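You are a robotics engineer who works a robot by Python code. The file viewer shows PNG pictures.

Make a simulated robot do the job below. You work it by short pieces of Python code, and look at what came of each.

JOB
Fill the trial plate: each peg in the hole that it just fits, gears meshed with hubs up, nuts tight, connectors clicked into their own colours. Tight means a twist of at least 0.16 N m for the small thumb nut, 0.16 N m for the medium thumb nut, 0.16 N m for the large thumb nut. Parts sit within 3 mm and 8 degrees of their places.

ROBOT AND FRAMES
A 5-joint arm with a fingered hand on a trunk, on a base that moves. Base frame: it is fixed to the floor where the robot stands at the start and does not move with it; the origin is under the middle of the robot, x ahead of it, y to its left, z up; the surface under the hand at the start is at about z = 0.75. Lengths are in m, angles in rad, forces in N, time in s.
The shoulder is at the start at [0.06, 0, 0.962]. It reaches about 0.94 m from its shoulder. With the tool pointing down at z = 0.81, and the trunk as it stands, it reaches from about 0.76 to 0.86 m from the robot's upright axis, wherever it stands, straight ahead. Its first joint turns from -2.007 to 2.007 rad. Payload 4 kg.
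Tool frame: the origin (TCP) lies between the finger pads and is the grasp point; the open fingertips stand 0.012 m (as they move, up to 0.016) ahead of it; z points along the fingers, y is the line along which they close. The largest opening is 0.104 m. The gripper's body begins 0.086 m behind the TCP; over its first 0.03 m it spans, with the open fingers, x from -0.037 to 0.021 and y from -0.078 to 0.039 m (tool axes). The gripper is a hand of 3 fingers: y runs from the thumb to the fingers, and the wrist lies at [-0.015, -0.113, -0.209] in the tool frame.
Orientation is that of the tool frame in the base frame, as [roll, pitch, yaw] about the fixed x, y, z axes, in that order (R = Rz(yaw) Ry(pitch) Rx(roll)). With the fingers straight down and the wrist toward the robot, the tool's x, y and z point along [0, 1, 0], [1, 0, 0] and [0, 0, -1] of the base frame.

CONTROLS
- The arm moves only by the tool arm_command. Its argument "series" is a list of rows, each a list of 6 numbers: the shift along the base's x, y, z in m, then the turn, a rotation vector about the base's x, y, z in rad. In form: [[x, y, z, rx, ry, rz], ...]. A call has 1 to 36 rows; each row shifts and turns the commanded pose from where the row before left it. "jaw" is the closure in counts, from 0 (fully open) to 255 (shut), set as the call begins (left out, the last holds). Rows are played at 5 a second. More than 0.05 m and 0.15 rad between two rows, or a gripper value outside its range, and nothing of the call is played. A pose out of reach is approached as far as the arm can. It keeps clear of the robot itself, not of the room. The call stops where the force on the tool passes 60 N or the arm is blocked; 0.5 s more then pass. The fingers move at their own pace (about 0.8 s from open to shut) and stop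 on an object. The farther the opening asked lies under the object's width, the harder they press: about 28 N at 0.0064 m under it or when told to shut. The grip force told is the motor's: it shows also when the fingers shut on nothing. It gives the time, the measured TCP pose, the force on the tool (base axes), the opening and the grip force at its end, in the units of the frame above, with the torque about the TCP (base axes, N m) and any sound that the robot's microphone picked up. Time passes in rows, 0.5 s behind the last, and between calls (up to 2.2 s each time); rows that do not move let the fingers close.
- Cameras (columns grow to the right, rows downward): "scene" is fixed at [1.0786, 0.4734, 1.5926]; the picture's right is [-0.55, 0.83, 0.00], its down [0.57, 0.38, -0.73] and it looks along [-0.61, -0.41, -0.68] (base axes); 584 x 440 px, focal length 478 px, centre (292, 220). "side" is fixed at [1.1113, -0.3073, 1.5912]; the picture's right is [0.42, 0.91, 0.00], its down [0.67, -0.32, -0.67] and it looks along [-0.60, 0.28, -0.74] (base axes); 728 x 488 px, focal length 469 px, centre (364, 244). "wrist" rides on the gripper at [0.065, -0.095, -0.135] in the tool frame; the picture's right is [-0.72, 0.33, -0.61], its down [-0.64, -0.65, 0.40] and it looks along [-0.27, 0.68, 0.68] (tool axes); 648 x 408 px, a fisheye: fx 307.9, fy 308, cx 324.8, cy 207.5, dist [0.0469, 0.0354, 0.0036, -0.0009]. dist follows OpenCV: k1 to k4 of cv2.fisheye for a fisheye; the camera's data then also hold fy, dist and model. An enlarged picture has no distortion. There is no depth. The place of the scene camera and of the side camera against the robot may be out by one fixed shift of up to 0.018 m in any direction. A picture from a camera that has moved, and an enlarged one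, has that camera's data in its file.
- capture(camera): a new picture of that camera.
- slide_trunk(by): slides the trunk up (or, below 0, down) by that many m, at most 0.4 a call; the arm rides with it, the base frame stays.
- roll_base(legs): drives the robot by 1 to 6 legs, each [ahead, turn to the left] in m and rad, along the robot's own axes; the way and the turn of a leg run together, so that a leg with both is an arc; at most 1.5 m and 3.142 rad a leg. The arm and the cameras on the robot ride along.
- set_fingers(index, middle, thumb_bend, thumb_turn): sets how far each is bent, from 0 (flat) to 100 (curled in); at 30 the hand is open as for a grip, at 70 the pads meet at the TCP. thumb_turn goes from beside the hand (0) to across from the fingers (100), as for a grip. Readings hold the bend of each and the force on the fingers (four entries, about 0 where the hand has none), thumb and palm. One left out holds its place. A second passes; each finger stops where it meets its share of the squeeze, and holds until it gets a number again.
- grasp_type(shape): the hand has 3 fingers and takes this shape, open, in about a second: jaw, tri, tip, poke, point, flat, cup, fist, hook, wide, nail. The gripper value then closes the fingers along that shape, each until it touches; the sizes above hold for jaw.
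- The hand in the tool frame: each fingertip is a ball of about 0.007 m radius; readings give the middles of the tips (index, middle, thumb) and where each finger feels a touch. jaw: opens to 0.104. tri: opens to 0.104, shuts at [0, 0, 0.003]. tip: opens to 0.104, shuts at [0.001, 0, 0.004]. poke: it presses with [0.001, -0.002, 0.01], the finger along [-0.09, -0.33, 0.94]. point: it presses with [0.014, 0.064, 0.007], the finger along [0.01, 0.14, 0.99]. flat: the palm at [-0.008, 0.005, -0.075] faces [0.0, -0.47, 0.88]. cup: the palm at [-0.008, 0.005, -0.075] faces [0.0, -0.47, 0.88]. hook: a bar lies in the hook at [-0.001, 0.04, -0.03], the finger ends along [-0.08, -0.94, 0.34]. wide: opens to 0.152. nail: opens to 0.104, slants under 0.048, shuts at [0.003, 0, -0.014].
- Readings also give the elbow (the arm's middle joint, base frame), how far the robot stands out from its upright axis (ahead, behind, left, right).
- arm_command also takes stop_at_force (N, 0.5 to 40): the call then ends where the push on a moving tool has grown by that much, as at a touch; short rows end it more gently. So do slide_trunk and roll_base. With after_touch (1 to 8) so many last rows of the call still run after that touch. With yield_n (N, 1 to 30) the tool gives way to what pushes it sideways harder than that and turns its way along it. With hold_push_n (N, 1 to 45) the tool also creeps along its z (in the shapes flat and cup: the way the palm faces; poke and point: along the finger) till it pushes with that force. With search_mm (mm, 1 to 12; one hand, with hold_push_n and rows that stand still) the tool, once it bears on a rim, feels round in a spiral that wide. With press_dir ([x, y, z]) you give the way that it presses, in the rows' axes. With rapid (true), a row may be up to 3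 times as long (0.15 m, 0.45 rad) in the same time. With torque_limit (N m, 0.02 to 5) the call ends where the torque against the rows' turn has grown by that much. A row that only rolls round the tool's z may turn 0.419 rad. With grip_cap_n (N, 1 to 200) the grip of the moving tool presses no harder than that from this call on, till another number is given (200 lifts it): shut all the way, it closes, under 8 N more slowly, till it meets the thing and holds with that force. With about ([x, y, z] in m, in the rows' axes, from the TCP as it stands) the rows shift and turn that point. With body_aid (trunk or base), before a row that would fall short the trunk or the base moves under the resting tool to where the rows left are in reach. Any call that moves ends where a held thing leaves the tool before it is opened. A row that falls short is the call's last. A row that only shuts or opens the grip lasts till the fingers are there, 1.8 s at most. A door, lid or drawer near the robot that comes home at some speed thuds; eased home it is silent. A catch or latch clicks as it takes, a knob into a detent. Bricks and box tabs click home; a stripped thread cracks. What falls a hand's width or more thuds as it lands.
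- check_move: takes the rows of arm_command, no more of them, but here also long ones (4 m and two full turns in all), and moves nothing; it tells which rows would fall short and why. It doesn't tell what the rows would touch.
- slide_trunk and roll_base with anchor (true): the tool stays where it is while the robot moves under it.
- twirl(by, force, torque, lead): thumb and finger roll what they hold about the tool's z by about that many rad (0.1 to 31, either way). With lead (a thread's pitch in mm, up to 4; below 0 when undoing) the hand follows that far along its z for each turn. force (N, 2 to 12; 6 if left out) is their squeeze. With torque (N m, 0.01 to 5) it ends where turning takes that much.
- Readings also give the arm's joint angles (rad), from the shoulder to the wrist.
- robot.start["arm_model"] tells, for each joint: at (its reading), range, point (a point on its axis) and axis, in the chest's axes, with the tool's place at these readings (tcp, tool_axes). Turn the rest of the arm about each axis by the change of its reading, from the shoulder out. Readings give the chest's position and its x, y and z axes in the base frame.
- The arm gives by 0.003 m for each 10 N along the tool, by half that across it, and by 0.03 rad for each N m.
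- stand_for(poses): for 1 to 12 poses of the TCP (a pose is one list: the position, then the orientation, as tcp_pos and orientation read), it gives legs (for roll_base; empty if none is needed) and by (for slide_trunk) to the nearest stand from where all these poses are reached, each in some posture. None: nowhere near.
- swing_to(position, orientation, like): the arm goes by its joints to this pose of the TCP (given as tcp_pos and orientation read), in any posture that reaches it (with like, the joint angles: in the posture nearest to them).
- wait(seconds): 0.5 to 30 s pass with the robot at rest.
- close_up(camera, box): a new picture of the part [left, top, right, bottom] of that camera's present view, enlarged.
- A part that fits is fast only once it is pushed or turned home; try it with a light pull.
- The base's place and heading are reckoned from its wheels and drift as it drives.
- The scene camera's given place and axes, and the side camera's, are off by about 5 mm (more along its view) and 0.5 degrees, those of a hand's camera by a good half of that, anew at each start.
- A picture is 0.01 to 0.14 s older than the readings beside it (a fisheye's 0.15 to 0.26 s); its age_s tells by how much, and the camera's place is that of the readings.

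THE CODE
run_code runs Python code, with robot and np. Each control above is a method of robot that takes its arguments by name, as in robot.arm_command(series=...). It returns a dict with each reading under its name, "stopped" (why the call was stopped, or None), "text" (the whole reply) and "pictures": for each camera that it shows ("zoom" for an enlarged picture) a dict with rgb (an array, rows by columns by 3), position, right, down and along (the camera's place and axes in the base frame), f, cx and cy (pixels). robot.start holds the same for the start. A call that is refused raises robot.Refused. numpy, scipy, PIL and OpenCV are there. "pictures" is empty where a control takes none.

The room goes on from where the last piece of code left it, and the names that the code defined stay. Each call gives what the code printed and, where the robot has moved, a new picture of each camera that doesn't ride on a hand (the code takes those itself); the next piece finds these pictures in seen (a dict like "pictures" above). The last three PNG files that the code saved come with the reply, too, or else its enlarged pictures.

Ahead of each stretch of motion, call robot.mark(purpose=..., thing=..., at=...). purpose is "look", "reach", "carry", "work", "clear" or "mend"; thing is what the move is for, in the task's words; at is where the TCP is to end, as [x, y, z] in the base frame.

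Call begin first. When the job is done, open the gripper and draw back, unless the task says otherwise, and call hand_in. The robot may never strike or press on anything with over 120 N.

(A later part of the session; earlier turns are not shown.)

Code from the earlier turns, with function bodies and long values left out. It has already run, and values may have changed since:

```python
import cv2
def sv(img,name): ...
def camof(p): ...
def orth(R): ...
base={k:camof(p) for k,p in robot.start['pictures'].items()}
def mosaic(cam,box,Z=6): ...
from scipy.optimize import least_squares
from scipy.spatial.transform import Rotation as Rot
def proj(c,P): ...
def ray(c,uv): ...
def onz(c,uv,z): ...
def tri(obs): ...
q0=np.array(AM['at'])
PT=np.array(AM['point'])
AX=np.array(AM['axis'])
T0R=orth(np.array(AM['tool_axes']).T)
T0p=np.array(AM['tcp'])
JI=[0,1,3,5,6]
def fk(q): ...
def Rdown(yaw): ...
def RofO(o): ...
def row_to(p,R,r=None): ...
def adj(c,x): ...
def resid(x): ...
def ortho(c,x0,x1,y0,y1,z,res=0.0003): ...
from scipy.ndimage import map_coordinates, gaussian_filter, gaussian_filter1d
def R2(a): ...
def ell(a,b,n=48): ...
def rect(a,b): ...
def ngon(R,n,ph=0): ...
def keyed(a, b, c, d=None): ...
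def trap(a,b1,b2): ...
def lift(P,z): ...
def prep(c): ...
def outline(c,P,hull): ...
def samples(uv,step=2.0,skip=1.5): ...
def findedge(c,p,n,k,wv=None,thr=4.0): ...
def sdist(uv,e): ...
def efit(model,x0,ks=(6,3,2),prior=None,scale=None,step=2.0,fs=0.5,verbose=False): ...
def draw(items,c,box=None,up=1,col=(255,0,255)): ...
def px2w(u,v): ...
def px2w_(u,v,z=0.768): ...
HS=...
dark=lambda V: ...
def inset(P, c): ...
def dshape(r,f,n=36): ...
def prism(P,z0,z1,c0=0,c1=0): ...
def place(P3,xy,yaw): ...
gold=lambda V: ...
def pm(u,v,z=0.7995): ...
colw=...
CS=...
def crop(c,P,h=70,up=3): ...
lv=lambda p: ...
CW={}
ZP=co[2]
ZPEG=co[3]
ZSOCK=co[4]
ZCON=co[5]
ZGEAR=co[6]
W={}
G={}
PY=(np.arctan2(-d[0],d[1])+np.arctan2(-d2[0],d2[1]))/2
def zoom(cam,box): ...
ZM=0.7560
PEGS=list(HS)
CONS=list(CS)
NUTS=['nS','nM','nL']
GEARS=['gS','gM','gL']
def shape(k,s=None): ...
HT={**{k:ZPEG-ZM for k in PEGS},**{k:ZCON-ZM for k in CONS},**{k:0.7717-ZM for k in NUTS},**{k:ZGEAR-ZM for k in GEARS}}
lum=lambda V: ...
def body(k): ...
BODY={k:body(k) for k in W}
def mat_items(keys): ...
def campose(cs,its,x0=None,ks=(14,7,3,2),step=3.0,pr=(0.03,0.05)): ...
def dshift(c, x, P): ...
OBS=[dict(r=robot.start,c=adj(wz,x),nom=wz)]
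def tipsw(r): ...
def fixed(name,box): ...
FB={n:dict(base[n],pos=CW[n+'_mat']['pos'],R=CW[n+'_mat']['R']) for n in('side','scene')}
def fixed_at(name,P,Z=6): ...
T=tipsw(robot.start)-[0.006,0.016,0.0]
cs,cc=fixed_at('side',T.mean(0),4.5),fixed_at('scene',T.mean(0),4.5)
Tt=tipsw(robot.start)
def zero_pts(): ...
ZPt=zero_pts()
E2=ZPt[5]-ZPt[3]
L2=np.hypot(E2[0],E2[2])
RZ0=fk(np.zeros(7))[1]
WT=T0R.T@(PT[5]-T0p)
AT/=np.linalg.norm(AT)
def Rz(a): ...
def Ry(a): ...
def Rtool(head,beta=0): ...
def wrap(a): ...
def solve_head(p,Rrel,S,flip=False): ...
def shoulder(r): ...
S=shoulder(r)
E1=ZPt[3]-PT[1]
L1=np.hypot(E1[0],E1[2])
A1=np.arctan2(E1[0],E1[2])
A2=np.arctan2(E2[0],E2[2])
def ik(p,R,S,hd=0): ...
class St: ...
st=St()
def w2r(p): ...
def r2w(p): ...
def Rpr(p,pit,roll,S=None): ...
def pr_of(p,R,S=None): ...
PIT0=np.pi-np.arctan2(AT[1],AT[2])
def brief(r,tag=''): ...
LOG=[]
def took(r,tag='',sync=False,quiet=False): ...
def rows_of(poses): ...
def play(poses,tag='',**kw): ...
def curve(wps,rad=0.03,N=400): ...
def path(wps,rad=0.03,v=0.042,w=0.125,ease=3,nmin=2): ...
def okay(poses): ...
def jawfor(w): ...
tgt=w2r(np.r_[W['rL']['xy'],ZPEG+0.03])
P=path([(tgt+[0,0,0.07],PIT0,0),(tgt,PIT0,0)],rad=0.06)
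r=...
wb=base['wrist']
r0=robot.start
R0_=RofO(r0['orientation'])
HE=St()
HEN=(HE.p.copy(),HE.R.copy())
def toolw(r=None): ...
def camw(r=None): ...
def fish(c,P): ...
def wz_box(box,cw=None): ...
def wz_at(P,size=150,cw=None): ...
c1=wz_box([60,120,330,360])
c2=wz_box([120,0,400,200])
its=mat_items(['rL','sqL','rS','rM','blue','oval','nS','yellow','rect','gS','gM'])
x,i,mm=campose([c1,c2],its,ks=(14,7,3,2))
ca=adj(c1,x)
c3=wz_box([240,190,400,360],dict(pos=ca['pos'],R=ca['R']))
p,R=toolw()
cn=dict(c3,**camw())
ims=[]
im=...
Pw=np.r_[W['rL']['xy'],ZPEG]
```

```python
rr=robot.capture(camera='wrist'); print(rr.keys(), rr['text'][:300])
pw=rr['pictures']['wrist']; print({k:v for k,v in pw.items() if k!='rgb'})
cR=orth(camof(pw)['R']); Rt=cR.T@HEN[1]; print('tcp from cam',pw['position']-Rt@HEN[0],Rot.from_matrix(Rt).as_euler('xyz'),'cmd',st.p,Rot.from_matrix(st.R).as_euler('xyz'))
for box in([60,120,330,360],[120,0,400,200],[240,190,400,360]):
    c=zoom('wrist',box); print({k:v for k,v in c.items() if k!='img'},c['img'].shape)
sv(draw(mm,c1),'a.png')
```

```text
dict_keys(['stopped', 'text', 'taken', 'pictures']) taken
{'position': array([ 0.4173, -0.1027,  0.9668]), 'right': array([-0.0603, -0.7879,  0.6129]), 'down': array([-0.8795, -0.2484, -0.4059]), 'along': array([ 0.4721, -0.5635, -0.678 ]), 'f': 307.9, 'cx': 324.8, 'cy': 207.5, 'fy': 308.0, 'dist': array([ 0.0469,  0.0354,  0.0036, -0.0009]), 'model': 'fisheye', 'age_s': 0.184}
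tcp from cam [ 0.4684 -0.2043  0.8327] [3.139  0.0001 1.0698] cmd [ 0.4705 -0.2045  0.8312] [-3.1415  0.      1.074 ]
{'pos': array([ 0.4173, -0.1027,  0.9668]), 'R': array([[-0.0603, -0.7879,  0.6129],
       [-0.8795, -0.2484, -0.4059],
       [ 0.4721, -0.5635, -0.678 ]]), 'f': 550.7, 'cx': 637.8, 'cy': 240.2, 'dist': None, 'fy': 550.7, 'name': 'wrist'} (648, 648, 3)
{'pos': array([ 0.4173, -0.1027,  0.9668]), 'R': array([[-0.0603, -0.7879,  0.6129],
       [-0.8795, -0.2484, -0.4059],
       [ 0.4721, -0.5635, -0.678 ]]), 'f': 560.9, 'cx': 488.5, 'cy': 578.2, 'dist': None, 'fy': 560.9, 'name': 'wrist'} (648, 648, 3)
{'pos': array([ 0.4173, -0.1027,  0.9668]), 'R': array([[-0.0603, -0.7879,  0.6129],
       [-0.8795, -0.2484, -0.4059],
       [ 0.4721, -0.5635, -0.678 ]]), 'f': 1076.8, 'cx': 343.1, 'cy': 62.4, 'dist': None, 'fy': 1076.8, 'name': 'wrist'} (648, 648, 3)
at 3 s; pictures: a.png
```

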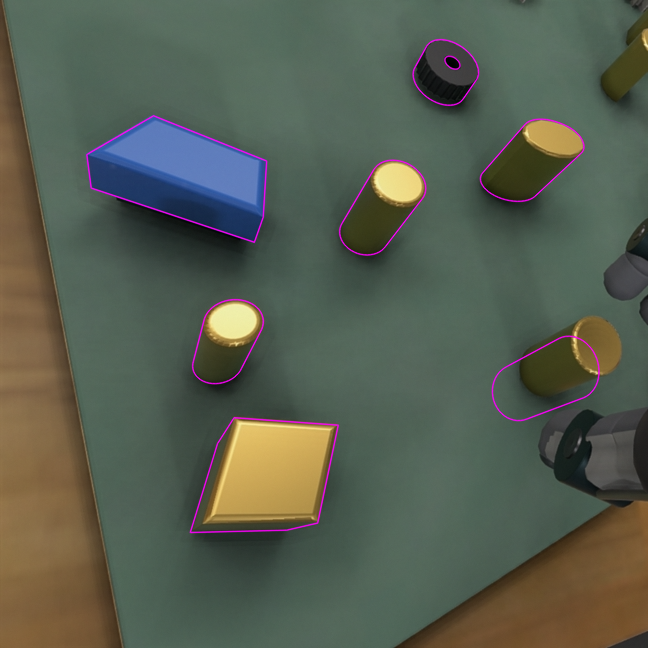

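```python
def partpose(k,x,tilt=True):
    R=Rot.from_rotvec([x[4],x[5],0]).as_matrix()@Rz(x[3]); return np.array(x[:3]),R
def fitpart(k,cs,x0,ks=(12,6,3,2),sig=(0.02,0.02,0.02,0.3,0.1,0.1),mask=None,step=2.5):
    x0=np.array(x0,float); sig=np.array(sig,float).copy()
    if k in('rS','rM','rL')+tuple(NUTS+GEARS): sig[3]=1e-3
    def model(x):
        p,R=partpose(k,x)
        return [(c,P@R.T+p,h,wv,(mask(c) if mask else None)) for c in cs for P,h,wv in BODY[k]]
    x,i=efit(model,x0,ks=ks,step=step,scale=[1e-3]*3+[.03]*3,prior=lambda x:(x-x0)/sig)
    return x,i,model(x)
Pw=np.r_[W['rL']['xy'],ZM+0.02]
cs=[fixed_at(n,Pw,6) for n in('side','scene')]
x0=np.r_[W['rL']['xy']+[0.003,-0.008],ZM,0,0,0]
x,i,mm=fitpart('rL',cs+[c3],x0,ks=(20,10,5,3,2)); print(x,i['med'],i['inl'],x[:2]-W['rL']['xy'])
old=mat_items(['rL','red','rM'])
ims=[]
for c in cs:
    im=draw(mm,c,col=(0,255,255)); c2_=dict(c,img=im); im=draw([(c2_,)+it for it in old],c2_); ims.append(np.pad(im,((0,488-im.shape[0]),(0,0),(0,0))))
sv(np.hstack(ims),'a.png')
```

```text
[ 0.4797 -0.2269  0.7575  0.     -0.0231 -0.018 ] 0.13464114791723442 0.9728506787330317 [ 0.0097 -0.0104]
at 3 s; pictures: a.png
```

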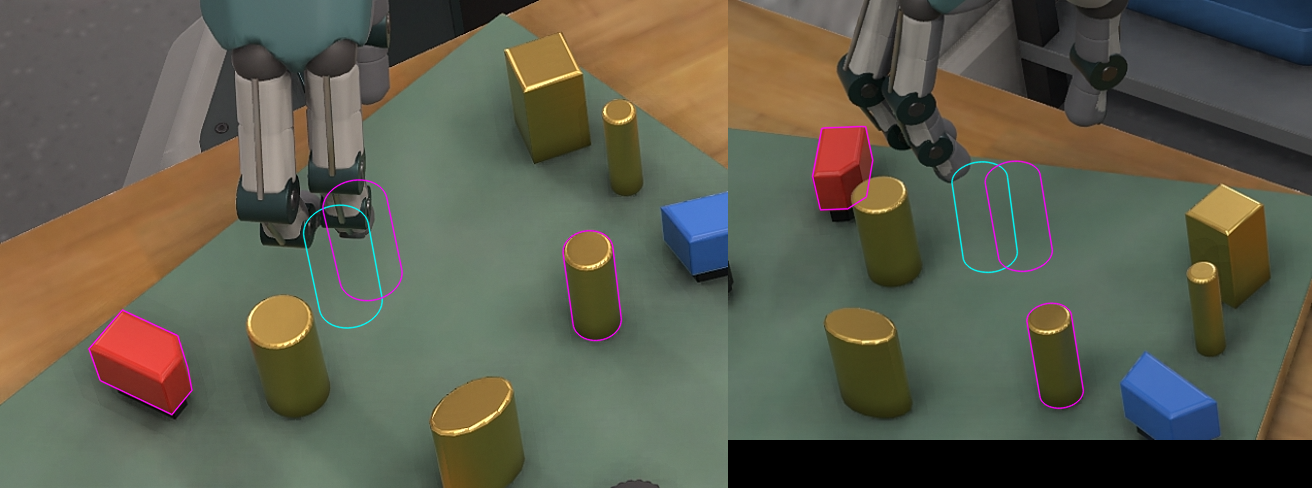

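```python
P,e=tri([(cs[0],(280,321)),(cs[1],(879-728,194))]); print(P,e)
x,i,mm=fitpart('rL',cs,np.r_[P[:2],ZM,0,0,0],ks=(6,3,2)); print(x,i['med'],i['inl'])
cs=[fixed_at(n,P,6) for n in('side','scene')]
x,i,mm=fitpart('rL',cs,x,ks=(6,3,2)); print(x,i['med'],i['inl'])
W['rL']['xy']=x[:2].copy()
def survey(keys,Z=3):
    out={}
    for k in keys:
        Pw=np.r_[W[k]['xy'],ZM+0.02]
        if not out or np.linalg.norm(Pw-last)>0.09: cs=[fixed_at(n,Pw,Z) for n in('side','scene')]; last=Pw
        x0=np.r_[W[k]['xy'],ZM,W[k]['yaw'],0,0]
        x,i,_=fitpart(k,cs,x0,ks=(4,2),sig=(.01,.01,1e-4,.2,1e-3,1e-3),step=2); out[k]=x
        print(k,((x[:2]-x0[:2])*1000).round(1),round(np.degrees(x[3]-x0[3]),1),round(i['inl'],2),i['n'],end=' | ')
    return out
_=survey(['sqL','rS','rM','blue','oval','nS','red','nL','sqS','green','D','hex','gL','gM','gS','rect','tri','nM','yellow'])
```

```text
[ 0.507  -0.2546  0.7986] [0.0096 0.0096]
[ 0.5067 -0.2547  0.7559  0.      0.0026 -0.0009] 0.14602061119828452 0.9878048780487805
[ 0.5067 -0.2546  0.7559  0.      0.0024 -0.0013] 0.1669460390579935 0.9715447154471545
sqL [ 0.1 -0. ] -0.2 0.91 148 | rS [-0.1 -0.1] 0.0 0.98 122 | rM [ 0.1 -0. ] -0.0 0.99 145 | blue [-0. -0.] -0.0 0.95 153 | oval [-0.1 -0. ] -0.7 1.0 178 | nS [-0.1 -0. ] 0.0 0.85 150 | red [0.1 0.1] -0.0 0.97 130 | nL [0. 0.] -0.0 0.86 194 | sqS [0.1 0.1] -0.6 0.98 150 | green [0.2 0.4] -2.1 0.89 130 | D [-0.1 -0.1] 0.4 1.0 172 | hex [-0.  -0.1] 0.9 0.95 172 | gL [0. 0.] 0.0 0.99 134 | gM [-0.1 -0. ] 0.0 0.99 136 | gS [-0. -0.] -0.0 0.97 117 | rect [ 0. -0.] -0.1 0.99 164 | tri [-0.1 -0. ] 0.1 0.99 185 | nM [-0.1  0. ] -0.0 0.82 195 | yellow [-0.  -0.1] 0.5 0.96 145 |
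at 3 s; pictures: 099_zoom.png, 100_zoom.png, 101_zoom.png
```

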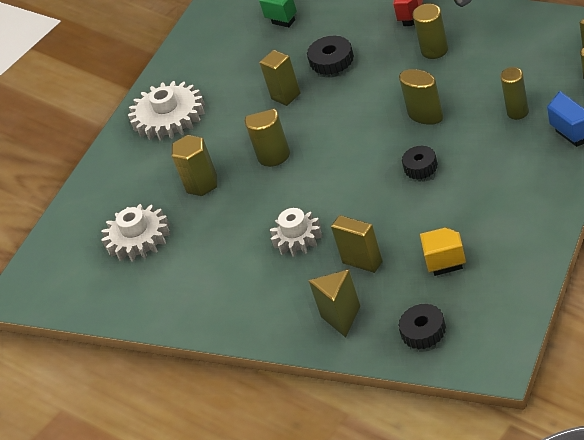

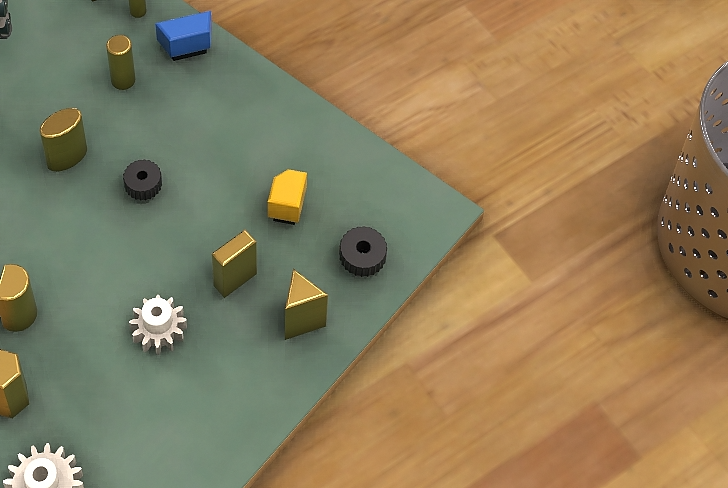

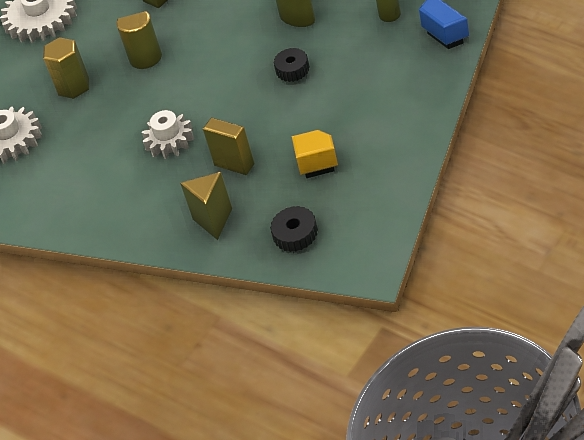

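```python
its=mat_items(['rL','sqL','rS','rM','blue','oval','nS','yellow','rect','gS','gM'])
c1=wz_box([60,120,330,360],dict(pos=ca['pos'],R=ca['R'])); c2=wz_box([120,0,400,200],dict(pos=ca['pos'],R=ca['R']))
x,i,mm=campose([c1,c2],its[1:],ks=(4,3,2)); print(x,i['med'],i['inl']); ca=adj(c1,x); OBS[-1]['c']=ca; OBS[-1]['cmd']=(st.p.copy(),st.R.copy())
c3=wz_box([240,190,400,360],dict(pos=ca['pos'],R=ca['R']))
p,R=toolw(); cs=[fixed_at(n,p-[0,0,0.01],6) for n in('side','scene')]
obs={0:[(c3,(323,137)),(cs[0],(377.5,301.5)),(cs[1],(240.5,249))],2:[(c3,(200,452)),(cs[0],(394,166)),(cs[1],(373,192.5))],1:[(c3,(397,189)),(cs[1],(225,220))]}
Rw=ca['R'].T@HE.R; pw=ca['pos']-Rw@HE.p
D=[]
for j,o in obs.items():
    P,e=tri(o); loc=Rw.T@(P-pw); D.append(loc-st.r['fingertips'][j]); print(j,P,e,loc,st.r['fingertips'][j],D[-1]*1000)
sv(c3['img'][::2,::2],'a.png')
```

```text
[-0.     -0.     -0.0001  0.0001 -0.0002 -0.    ] 0.20317783356280558 0.9548117154811715
0 [ 0.4955 -0.2218  0.8229] [1.1957 0.8655 0.7893] [0.0089 0.0262 0.0027] [0.006, 0.0279, 0.0041] [ 2.9081 -1.6624 -1.3802]
2 [ 0.4419 -0.1982  0.8242] [0.6171 0.8681 1.1223] [ 0.0037 -0.0322  0.0017] [-0.0002, -0.0291, 0.0029] [ 3.9103 -3.0684 -1.2327]
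1 [ 0.4875 -0.2365  0.8256] [0.6523 0.6523] [-0.0079  0.0263  0.0001] [-0.0106, 0.0285, 0.0027] [ 2.7281 -2.2365 -2.6162]
at 3 s; pictures: a.png
```

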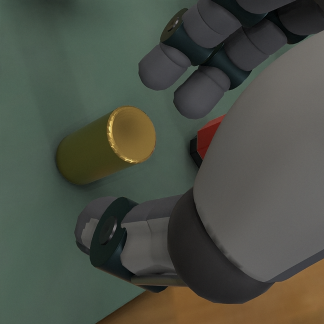

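```python
HE.p=HE.p-np.mean(D,0); print(HE.p)
def tool_from_cam(ca):
    Rw=ca['R'].T@HE.R; return ca['pos']-Rw@HE.p,Rw
def relocate(ca,verbose=True):
    pw,Rw=tool_from_cam(ca); t=st.p-Rz(st.th)@pw
    if verbose: print('shift',(t*1000).round(1),'change',((t-st.t)*1000).round(1),'rot err',np.degrees(Rot.from_matrix(Rz(st.th)@Rw@st.R.T).as_rotvec()).round(2))
    st.t=t
relocate(ca)
def tcp_for(pw,loc,pit=PIT0,roll=0):
    """TCP (robot frame) that puts the tool point loc at world point pw"""
    q=w2r(pw); p=q.copy()
    for _ in range(4): p=q-Rpr(p,pit,roll)@np.array(loc)
    return p
def hold(n=1): return [(st.p.copy(),st.R.copy())]*n
def touches(r): 
    print('   tips',r['fingertips'],'ff',r['finger forces'],'bend',r['bend'])
tgt=tcp_for(np.r_[W['rL']['xy'],ZPEG-0.007],[-0.002,0.0005,0])
P=path([(np.r_[tgt[:2],st.p[2]-0.004],PIT0,0),(tgt,PIT0,0)],rad=[(0.025,0.012)],v=0.02)
robot.mark(purpose='reach',thing='large round peg',at=list(tgt))
r=play(P,'down')
c3=wz_box([220,190,380,360]); x,i,mm=fitpart('rL',[c3],np.r_[W['rL']['xy'],ZM,0,0,0],sig=(.01,.01,2e-4,1,1e-3,1e-3))
print((x[:2]-W['rL']['xy'])*1000,i['inl'],i['n']); sv(draw(mm,c3),'a.png')
```

```text
[ 0.0614 -0.0909 -0.1326]
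shift [2.7 8.5 3.7] change [ 2.2 -3.5  1.7] rot err [-0.14  0.23 -0.34]
down t 4.3 tcp [0.5091, -0.2457, 0.7958] F [0.2, -0.7, -1.3] T [-0.01, 0.03, -0.05] w 0.0409 g 0.2 | stop: None
    joints allow a turn about the tool's z of: [0.0, 0.0]
[-1.547  -0.2632] 0.9411764705882353 238
at 4 s; pictures: scene, side, a.png
```

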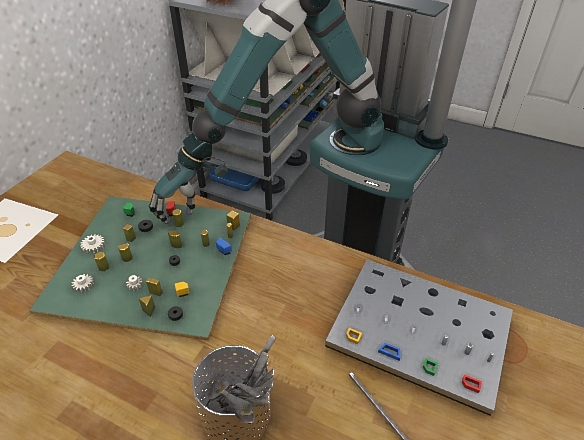

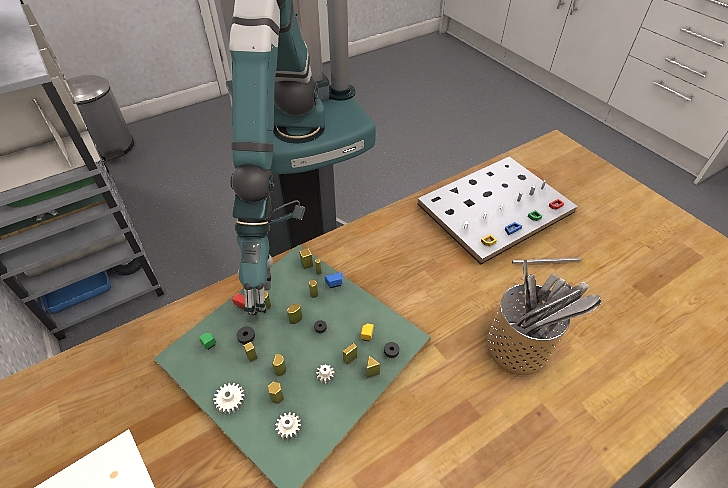

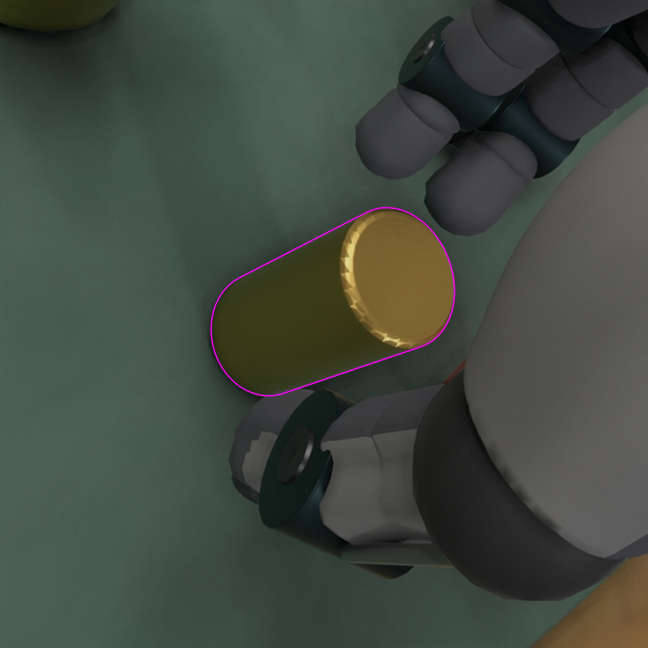

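```python
def toolw(r=None):
    return r2w(st.p),Rz(-st.th)@st.R
def brief(r,tag=''):
    print(tag,'t',r['time'],'tcp-cmd',((np.array(r['tcp_pos'])-st.p)*1000).round(1),'z',r['tcp_pos'][2],'F',r['contact_force'],'T',r['ft_torque'],'w',r['gripper_width'],'g',r['grasp_force'],'| stop:',r['stopped'])
    known=('time','tcp_pos','orientation','contact_force','ft_torque','gripper_width','grasp_force','shape','bend','finger forces','fingertips','joint angles','elbow','trunk travel','robot x','stands out','chest ','joints allow','at ')
    ex=[l for l in r['text'].split('\n') if not l.startswith(known)]
    if ex: print('   ',' / '.join(ex))
def took(r,tag='',sync=False,quiet=False):
    st.r=r; LOG.append((tag,{k:v for k,v in r.items() if k!='pictures'},st.p.copy(),st.R.copy()))
    if not quiet: brief(r,tag)
    if sync or r['stopped']:
        pr=pr_of(st.p,st.R); st.p=np.array(r['tcp_pos']); st.R=Rpr(st.p,*pr)
    return r
r=play(hold(1),'close',jaw=255,grip_cap_n=20); touches(r)
def occl(c,r=None):
    """mask of outline points that no finger hides (rough finger model)"""
    r=r or st.r; Rw=c['R'].T@HE.R; pw=c['pos']-Rw@HE.p
    t=np.array(r['fingertips']); balls=[(t[2]+d,rad) for d,rad in(([0,-.001,0],.0095),([0,-.003,-.008],.011),([0,-.005,-.016],.012),([0,-.006,-.028],.011),([0,-.006,-.04],.012))]
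    U=[(proj(c,pw+Rw@b),c['f']*rad/np.linalg.norm(pw+Rw@b-c['pos'])) for b,rad in balls]
    return lambda p,n:np.all([np.linalg.norm(p-u,axis=1)>q for u,q in U],0)
def wmask(c): return occl(c) if c['name']=='wrist' else None
def inhand(k,x0,ks=(12,6,3,2),sig=(0.01,0.01,0.004,0.3,0.1,0.1),extra=[],cw=None):
    c=wz_box([230,200,380,350],cw); x,i,mm=fitpart(k,[c]+extra,x0,ks=ks,sig=sig,mask=wmask)
    p,R=partpose(k,x); pw,Rw=tool_from_cam(c); st.hp=Rw.T@(p-pw); st.hR=Rw.T@R
    print('in hand',(st.hp*1000).round(1),'axis',np.degrees(st.hR[:2,2]).round(1),'x-axis',np.degrees(np.arctan2(st.hR[0,0],st.hR[1,0])).round(1),'fit',round(i['med'],2),round(i['inl'],2),i['n'])
    return x,c,mm
x,c,mm=inhand('rL',np.r_[W['rL']['xy'],ZM,0,0,0]); sv(draw(mm,c),'a.png')
```

```text
close t 6.0 tcp-cmd [-1.1 -1.5  0.1] z 0.796 F [-0.4, 0.0, 0.7] T [-0.01, 0.0, -0.02] w 0.015 g 12.8 | stop: None
    mean force: [0.19, 0.12, 0.06] / touch: [[0.0038, 0.0102, 0.0038], [-0.0069, 0.0095, 0.0039], [-0.0004, -0.0111, 0.0028]]
   tips [[0.006, 0.0138, 0.004], [-0.0107, 0.0124, 0.0044], [-0.0004, -0.0167, 0.0024]] ff [4.8, 1.8, 0.1, 0.0, 6.7, 0.1] bend [65.0, 65.0, 63.0, 100.0]
in hand [-0.7 -1.7 32.7] axis [ 0.7 -2.6] x-axis 30.3 fit 0.16 0.98 164
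at 6 s; pictures: scene, side, a.png
```

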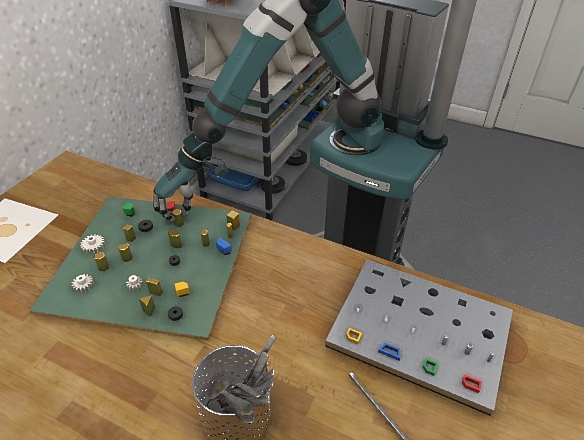

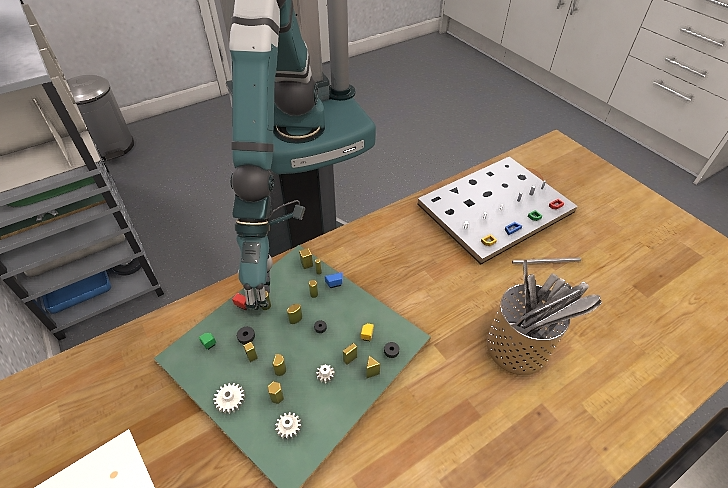

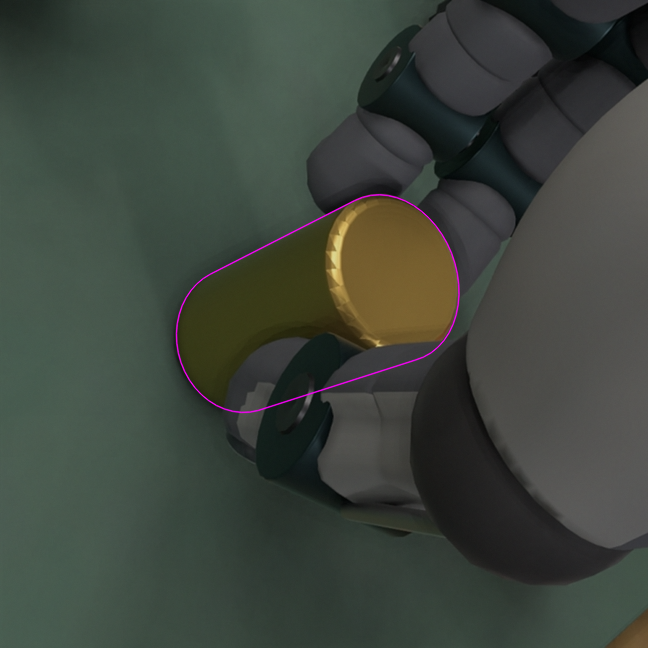

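```python
st.hp=np.array([-0.0008,0,0.0362]); st.hR=st.R.T@Rz(st.th)
def carry_path(tgt,pit=PIT0,roll=0,zup=None,v=0.045):
    zup=zup or max(st.p[2]+0.075,tgt[2]+0.05); pr=pr_of(st.p,st.R)
    return path([(np.r_[st.p[:2],zup],)+pr,(np.r_[tgt[:2],zup],pit,roll),(tgt,pit,roll)],rad=[(0.028,0.06),(0.06,0.028)],v=v)
tgt=tcp_for(np.r_[G['rL']['xy'],ZP+0.008],st.hp)
P=carry_path(tgt); print(len(P))
if okay(P):
    robot.mark(purpose='carry',thing='large round peg',at=list(tgt-[0,0,0.023]))
    r=play(P,'carry'); touches(r)
    sv(robot.capture(camera='wrist')['pictures']['wrist']['rgb'],'a.png')
```

```text
20
carry t 10.4 tcp-cmd [-1.3 -0.9  0.4] z 0.818 F [-0.1, 0.1, -2.1] T [-0.01, -0.04, 0.01] w 0.0139 g 19.4 | stop: None
    touch: [[0.0036, 0.0099, 0.0038], [-0.0079, 0.0087, 0.0039], [-0.0001, -0.0101, 0.0029]]
   tips [[0.006, 0.0138, 0.004], [-0.0114, 0.0124, 0.0023], [-0.0013, -0.0148, 0.0035]] ff [13.3, 7.5, 0.1, 0.1, 17.6, 0.1] bend [65.0, 66.0, 64.0, 100.0]
at 10 s; pictures: scene, side, a.png
```

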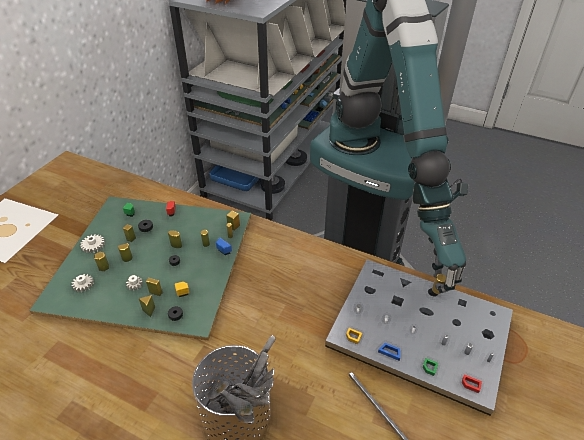

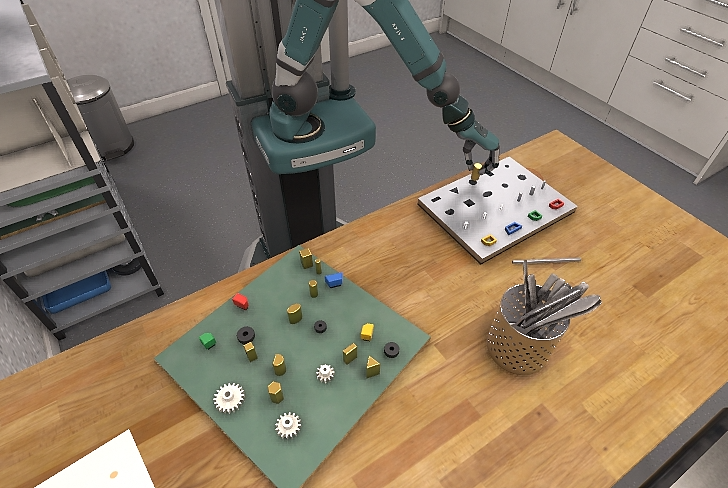

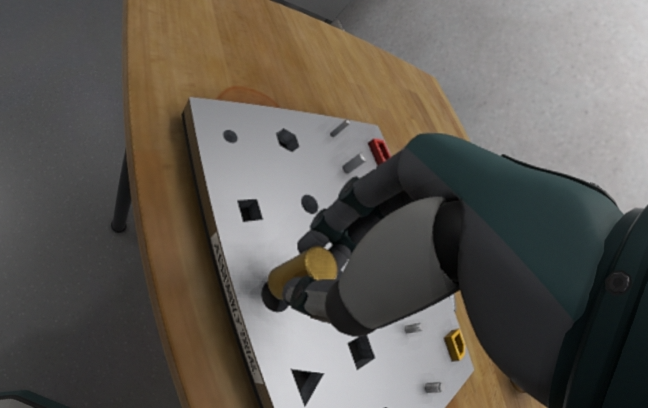

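```python
DONE=set()
def plate_items(skip=()):
    out=[]
    for k in PEGS:
        if k in skip or k in DONE: continue
        out.append((lift(HS[k][0](G[k]['s'])@R2(PY).T+G[k]['xy'],ZP),False,dark))
    for k in CONS:
        if k in skip or k in DONE: continue
        out.append((place(prism(CS[k][0](G[k]['s'][:3]),ZP,ZSOCK),G[k]['xy'],PY),True,colw[k]))
    for k in GEARS:
        if k in skip or k in DONE: continue
        out.append((place(prism(ell(G[k]['s'][0],G[k]['s'][0]),ZP,0.7953,0,0.001),G[k]['xy'],0),True,None))
    for k in DONE:
        for P,h,wv in BODY[k]:
            Q=place(P,G[k]['xy'],G[k].get('yaw',PY)); Q[:,2]=np.maximum(Q[:,2]+G[k]['z'],ZP); out.append((Q,h,wv))
    return out
HANDPOLY=np.array([(268,270),(292,235),(340,175),(405,128),(648,150),(648,408),(530,408),(455,300),(365,345),(280,325)],np.float32)
def notHand(c):
    def m(p,n):
        if not len(p): return np.zeros(0,bool)
        uv=fish(c,c['pos']+ray(c,p))
        return np.array([cv2.pointPolygonTest(HANDPOLY,(float(a),float(b)),False)<0 for a,b in uv])
    return m
def locate(its,boxes=([110,70,350,250],[150,230,470,408]),ks=(14,7,3,2),pr=(0.01,0.02),cw=None,x0=None):
    cw=cw or camw(); cs=[wz_box(b,cw) for b in boxes]
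    for c in cs: prep(c)
    vis=[]
    for c in cs:
        for it in its:
            q=it[0].mean(0)
            if np.min((it[0]-c['pos'])@c['R'][2])<0.03: continue
            u,v=proj(c,q)
            if -20<u<c['img'].shape[1]+20 and -20<v<c['img'].shape[0]+20: vis.append((c,it))
    def model(x):
        D={id(c):adj(c,x) for c in cs}
        return [(D[id(c)],)+tuple(it[:3])+(notHand(D[id(c)]),) for c,it in vis]
    x,i=efit(model,np.zeros(6) if x0 is None else x0,ks=ks,step=3,scale=[1e-3]*3+[3e-3]*3,prior=lambda x:np.r_[x[:3]/pr[0],x[3:]/pr[1]])
    ca=adj(cs[0],x); ca=dict(pos=ca['pos'],R=ca['R']); print('locate',round(i['med'],2),round(i['inl'],2),i['n'],end=' ')
    st.dbg=(model(x),cs); st.loc=i
    return ca
ca=locate(plate_items(skip=['rL'])); relocate(ca); OBS.append(dict(r=st.r,c=ca,cmd=(st.p.copy(),st.R.copy())))
def held_x0():
    p,R=toolw(); q=p+R@st.hp; Q=R@st.hR; yaw=np.arctan2(Q[1,0],Q[0,0]); rv=Rot.from_matrix(Q@Rz(-yaw)).as_rotvec()
    return np.r_[q,yaw,rv[:2]]
x0=held_x0(); cs=[fixed_at(n,x0[:3]+[0,0,0.02]) for n in('side','scene')]
xa,i,_=fitpart('rL',cs,x0); print('fixed only',xa,i['inl'],i['n'])
x,c,mm=inhand('rL',xa,extra=cs,cw=ca); print(x,'off',(x[:2]-G['rL']['xy'])*1000,'height',(x[2]-ZP)*1000)
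def tile(mm,cs,P,h=110,size=420):
    ims=[]
    for c in cs:
        u,v=proj(c,P); hh=h*(1.5 if c['name']=='wrist' else 0.8); H_,W_=c['img'].shape[:2]
        l=int(np.clip(u-hh,0,W_-2*hh)); t=int(np.clip(v-hh,0,H_-2*hh))
        ims.append(cv2.resize(draw(mm,c,(l,t,l+2*hh,t+2*hh),size/(2*hh)),(size,size)))
    return np.hstack(ims)
sv(tile(mm,[c]+cs,x[:3]+[0,0,0.015]),'a.png')
```

```text
locate 0.14 0.99 609 shift [ 5.4  1.6 -0.1] change [ 2.7 -6.9 -3.8] rot err [-0.51  0.16 -0.29]
fixed only [ 0.3624  0.3705  0.7784  1.3775 -0.0205  0.005 ] 0.888268156424581 179
in hand [-2.3  0.6 37. ] axis [-0.4  2.2] x-axis 30.6 fit 0.47 0.69 336
[ 0.3636  0.3705  0.7806  1.3775 -0.0322  0.0338] off [-1.2966  6.0249] height 10.943232597450336
at 10 s; pictures: a.png
```

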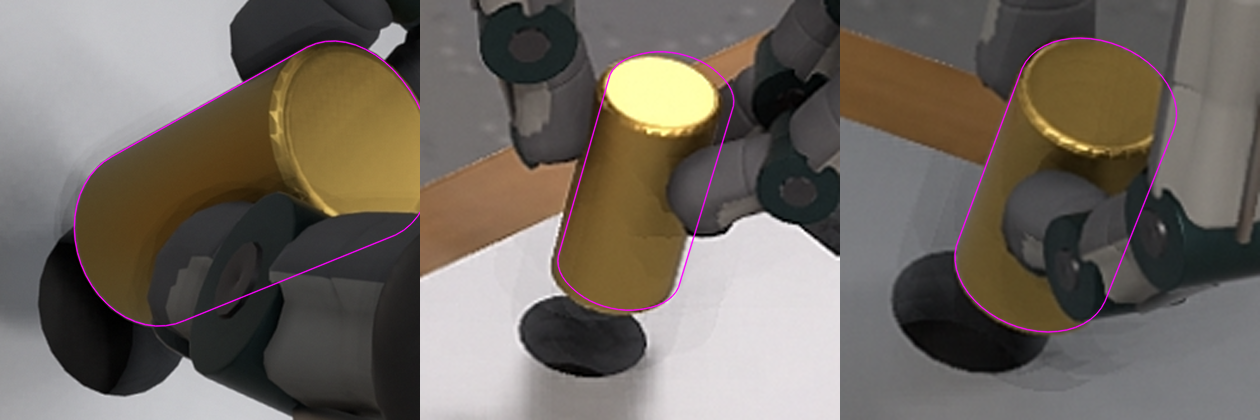

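```python
def nofinger(c):
    """drop outline points next to grey (finger) pixels on their inner side"""
    def m(p,n):
        sm=prep(c); q=p-n*5-0.5
        V=np.stack([map_coordinates(sm[i],[q[:,1],q[:,0]],order=1,mode='nearest') for i in range(3)],-1)
        return V[:,0]-V[:,2]>12
    return m
def model(y):
    p,R=partpose('rL',y[:6]); P=prism(ell(y[6],y[6]),0,y[7],y[8],y[9])
    return [(cc_,P@R.T+p,True,gold,nofinger(cc_)) for cc_ in [c]+cs]
y0=np.r_[xa,0.0111,0.0435,0.001,0.001]
y,i=efit(model,y0,ks=(12,6,3,2),scale=[1e-3]*3+[.03]*3+[1e-3]*4,prior=lambda y:(y-y0)/np.array([.02,.02,.02,1e-3,.1,.1,.002,.005,.001,.001]))
print(y[:6],y[6:]*1000,i['med'],i['inl'],'off',(y[:2]-G['rL']['xy'])*1000)
mm=model(y); hole=lift(HS['rL'][0](G['rL']['s'])+G['rL']['xy'],ZP); mm+=[(cc_,hole,False,None) for cc_ in [c]+cs]
sv(tile(mm,[c]+cs,y[:3]+[0,0,0.015],h=125),'a.png')
```

```text
[ 0.3621  0.3702  0.7792  1.3775 -0.0361  0.0796] [10.7628 43.7526  0.7555 -0.4578] 0.2614056004528179 0.7980049875311721 off [-2.7304  5.7897]
at 10 s; pictures: a.png
```

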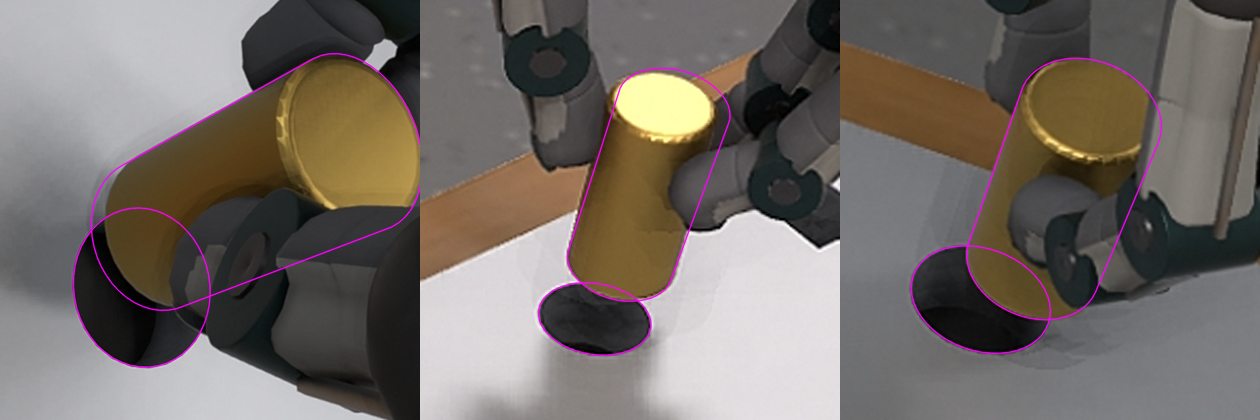

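```python
xa2,i,_=fitpart('rL',cs,xa,ks=(4,3,2),mask=nofinger); print(xa2,i['med'],i['inl'],i['n'])
p,R=partpose('rL',xa2); mm=[(cc_,BODY['rL'][0][0]@R.T+p,True,None) for cc_ in [c]+cs]
c_new=wz_box([230,200,380,350],ca); print(np.abs(c_new['img'].astype(float)-c['img']).mean(), c_new['f'],c['f'])
mm+=[(c_new,BODY['rL'][0][0]@R.T+p,True,None)]
sv(np.vstack([tile(mm,[c_new]+cs,p+[0,0,0.02],h=125),np.hstack([cv2.resize(draw(st.dbg[0],q),(630,630)) for q in st.dbg[1]])]),'a.png')
```

```text
[ 0.3624  0.3705  0.7784  1.3775 -0.0207  0.0054] 0.23136878320994772 0.8813559322033898 177
12.693621240410506 1219.9 1219.9
at 10 s; pictures: a.png
```

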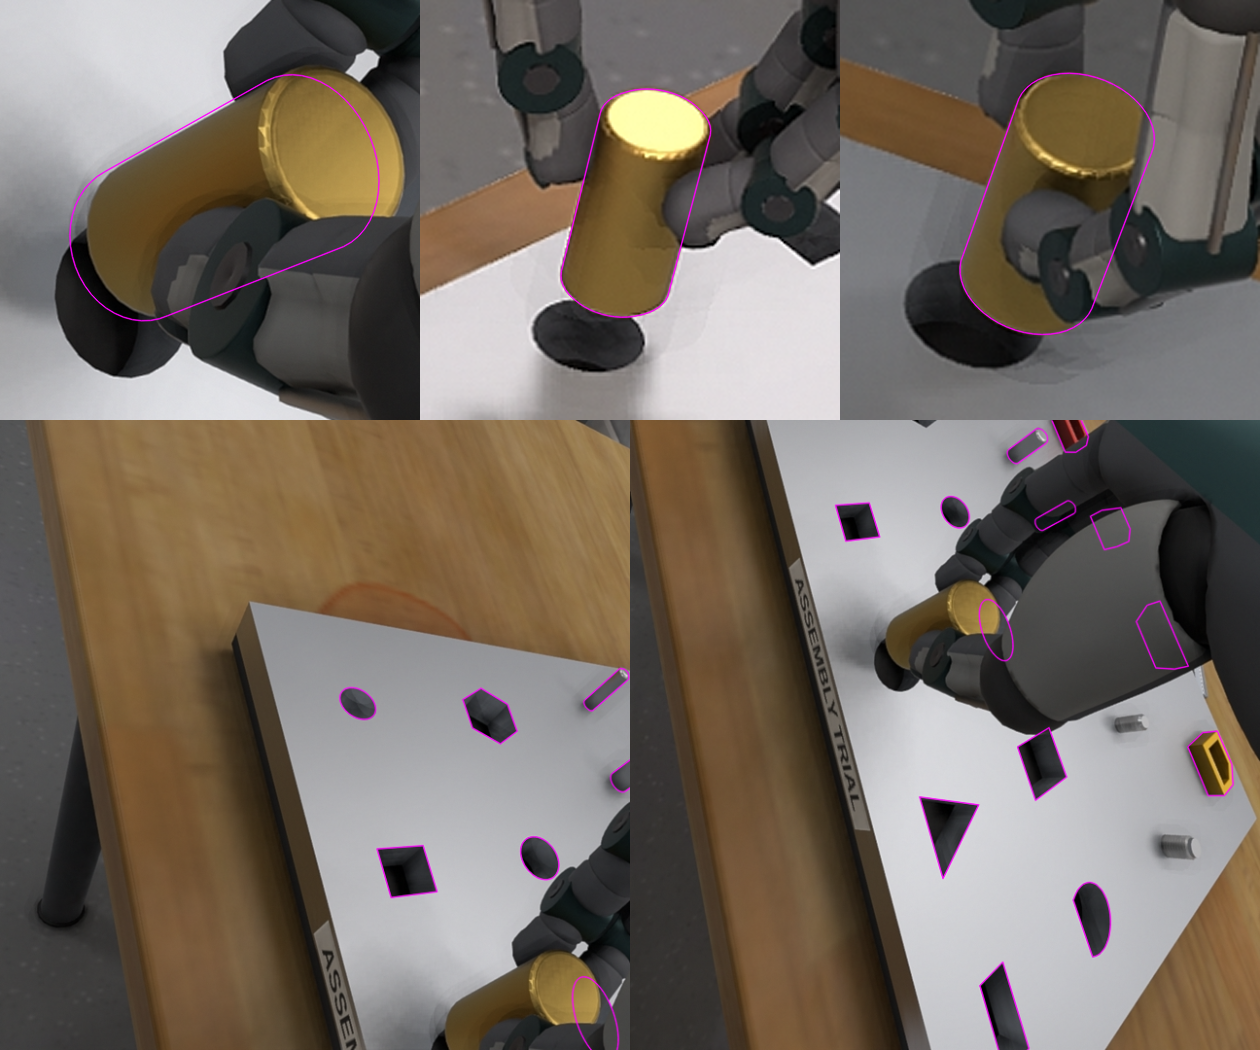

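```python
def model(y):
    p,R=partpose('rL',y[:6]); P=BODY['rL'][0][0]@R.T+p
    return [(cc_,P+([0,0,y[6]] if cc_['name']=='wrist' else 0),True,gold,nofinger(cc_)) for cc_ in [c_new]+cs]
y0=np.r_[xa2,0.003]
y,i=efit(model,y0,ks=(8,4,3,2),scale=[1e-3]*3+[.03]*3+[1e-3],prior=lambda y:(y-y0)/np.array([.02,.02,.02,1e-3,.1,.1,.01]))
print(y,i['med'],i['inl'],'off',(y[:2]-G['rL']['xy'])*1000)
sv(tile(model(y),[c_new]+cs,y[:3]+[0,0,0.02],h=125,size=330),'a.png')
for o in OBS:
    pw,Rw=tool_from_cam(o['c']); print(pw,np.array(o['r']['tcp_pos'])-pw, o.get('cmd',[np.nan])[0]-pw)
```

```text
[ 0.3625  0.3702  0.7787  1.3775 -0.0244  0.0148  0.004 ] 0.3380855342640915 0.8951612903225806 off [-2.322   5.7272]
[ 0.5834 -0.3482  1.0171] [0.001  0.0104 0.0018] [nan nan nan]
[ 0.4678 -0.213   0.8275] [0.0021 0.0073 0.0056] [0.0027 0.0085 0.0037]
[0.3616 0.3719 0.8177] [0.0041 0.0007 0.0003] [ 0.0054  0.0016 -0.0001]
at 10 s; pictures: a.png
```

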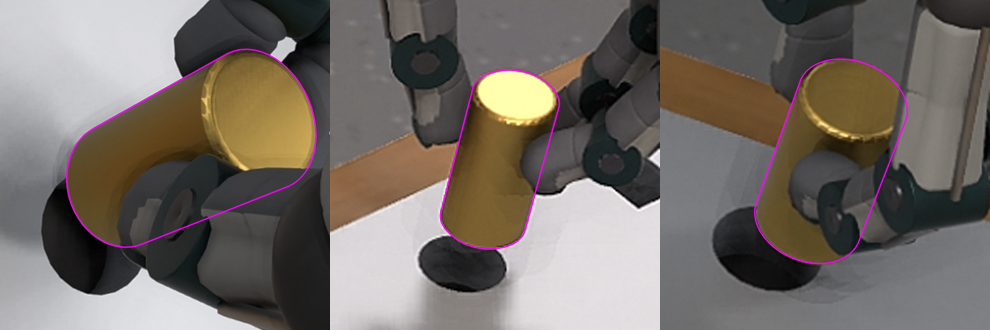

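```python
SC=0.988; O_=np.array([0.468,-0.213,0.78]); SH=np.array([0.0025,0.0078,0.0038])
rs=lambda p:O_[:len(p)]+SC*(np.array(p)-O_[:len(p)])+SH[:len(p)]
rz=lambda z:O_[2]+SC*(z-O_[2])+SH[2]
for D_ in (W,G):
    for k in D_:
        D_[k]['xy']=rs(D_[k]['xy']); D_[k]['s']=D_[k]['s']*SC
        if 'top' in D_[k]: D_[k]['top']=rz(D_[k]['top'])
for k in CW: CW[k]['pos']=rs(CW[k]['pos'])
for n in FB: FB[n]['pos']=CW[n+'_mat']['pos']
for o in OBS: o['c']=dict(pos=rs(o['c']['pos']),R=o['c']['R'])
ZP,ZPEG,ZSOCK,ZCON,ZGEAR,ZM,ZSH=[rz(z) for z in(ZP,ZPEG,ZSOCK,ZCON,ZGEAR,ZM,0.7953)]
HT={k:v*SC for k,v in HT.items()}; BODY={k:body(k) for k in W}; HE.p=HE.p*SC; st.t=np.zeros(3)
print(ZM,ZP,ZPEG,ZSOCK,ZSH)
for o in OBS:
    pw,Rw=tool_from_cam(o['c']); print(np.array(o['r']['tcp_pos'])-pw, o.get('cmd',[np.nan])[0]-pw)
def plate_items(skip=()):
    out=[]
    for k in PEGS:
        if k in skip or k in DONE: continue
        out.append((lift(HS[k][0](G[k]['s'])@R2(PY).T+G[k]['xy'],ZP),False,dark))
    for k in CONS:
        if k in skip or k in DONE: continue
        out.append((place(prism(CS[k][0](G[k]['s'][:3]),ZP,ZSOCK),G[k]['xy'],PY),True,colw[k]))
    for k in GEARS:
        if k in skip or k in DONE: continue
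        out.append((place(prism(ell(G[k]['s'][0],G[k]['s'][0]),ZP,ZSH,0,0.001),G[k]['xy'],0),True,None))
    for k in DONE:
        for P,h,wv in BODY[k]:
            Q=place(P,G[k]['xy'],G[k].get('yaw',PY)); Q[:,2]=np.maximum(Q[:,2]+G[k]['z'],ZP); out.append((Q,h,wv))
    return out
def set_held(x,k='',goal=None):
    p,R=partpose(k,x); pw,Rw=toolw(); st.hp=Rw.T@(p-pw); st.hR=Rw.T@R
    print('held',(st.hp*1000).round(1),'tilt',np.degrees(x[4:6]).round(1),'yaw',round(np.degrees(x[3]),1),'' if goal is None else ('off',((x[:2]-goal)*1000).round(1),'h',round((x[2]-ZP)*1000,1)))
def upright(pr0=None,gain=1.0):
    """pitch and roll that set the held part's axis upright"""
    pr0=np.array(pr_of(st.p,st.R) if pr0 is None else pr0)
    s=least_squares(lambda q:np.r_[(Ry(q[0])@Rz(q[1])@RZ0@st.hR[:,2])[:2],(q-pr0)*0.01],pr0)
    return tuple(pr0+gain*(s.x-pr0))
def at_foot(pw,pr):
    p=tcp_for(pw,st.hp,*pr); return p,Rpr(p,*pr)
x=np.r_[rs(xa2[:3]),xa2[3:]]; set_held(x,goal=G['rL']['xy'])
pr=upright(); print(np.degrees([pr[0]-PIT0,pr[1]]))
g=G['rL']['xy']
P=path([(at_foot(np.r_[g,ZP+0.004],pr)[0],)+pr],v=0.004,ease=1)+[at_foot(np.r_[g,ZP+h/1000],pr) for h in(3,2,0.5,-1,-3,-6,-9,-12,-14,-16,-18,-20,-21.5,-23)]
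robot.mark(purpose='work',thing='large round peg',at=list(P[-1][0]))
r=play(P,'insert',stop_at_force=5); touches(r)
print('foot depth',(r2w(np.array(r['tcp_pos'])+st.R@st.hp)[2]-ZP)*1000)
cs=[fixed_at(n,np.r_[g,ZP+0.015]) for n in('side','scene')]; sv(tile([],cs,np.r_[g,ZP+0.015]),'a.png')
```

```text
0.760088 0.7736255736600239 0.8027575947758062 0.7834541810519664 0.7989164000000001
[-0.0001  0.001   0.0008] [nan nan nan]
[-0.0004 -0.0005  0.0024] [0.0002 0.0007 0.0005]
[ 0.0004 -0.0001 -0.003 ] [ 0.0016  0.0008 -0.0034]
held [-0.8 -2.2 35.4] tilt [-1.2  0.3] yaw 78.9 ('off', array([-2.4,  6. ]), 'h', np.float64(8.6))
[-1.0974  0.8949]
insert t 12.9 tcp-cmd [-1.1 -0.6 21.6] z 0.8077 F [-0.3, -0.8, -1.3] T [-0.02, 0.02, -0.01] w 0.0139 g 19.8 | stop: stopped in row 10: the force on the tool changed by as much as was asked; the commanded pose now lies on the row's line, as far along as the tool got
    touch: [[0.0042, 0.0093, 0.0035], [-0.0089, 0.0093, 0.0027], [0.0002, -0.0103, 0.0032]] / stopped in row 10: the force on the tool changed by as much as was asked; the commanded pose now lies on the row's line, as far along as the tool got
   tips [[0.006, 0.0138, 0.004], [-0.0114, 0.0124, 0.0023], [-0.0013, -0.0148, 0.0035]] ff [12.9, 6.4, 0.1, 0.0, 18.1, 0.1] bend [65.0, 66.0, 64.0, 100.0]
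foot depth -1.3744443409304807
at 13 s; pictures: scene, side, a.png
```

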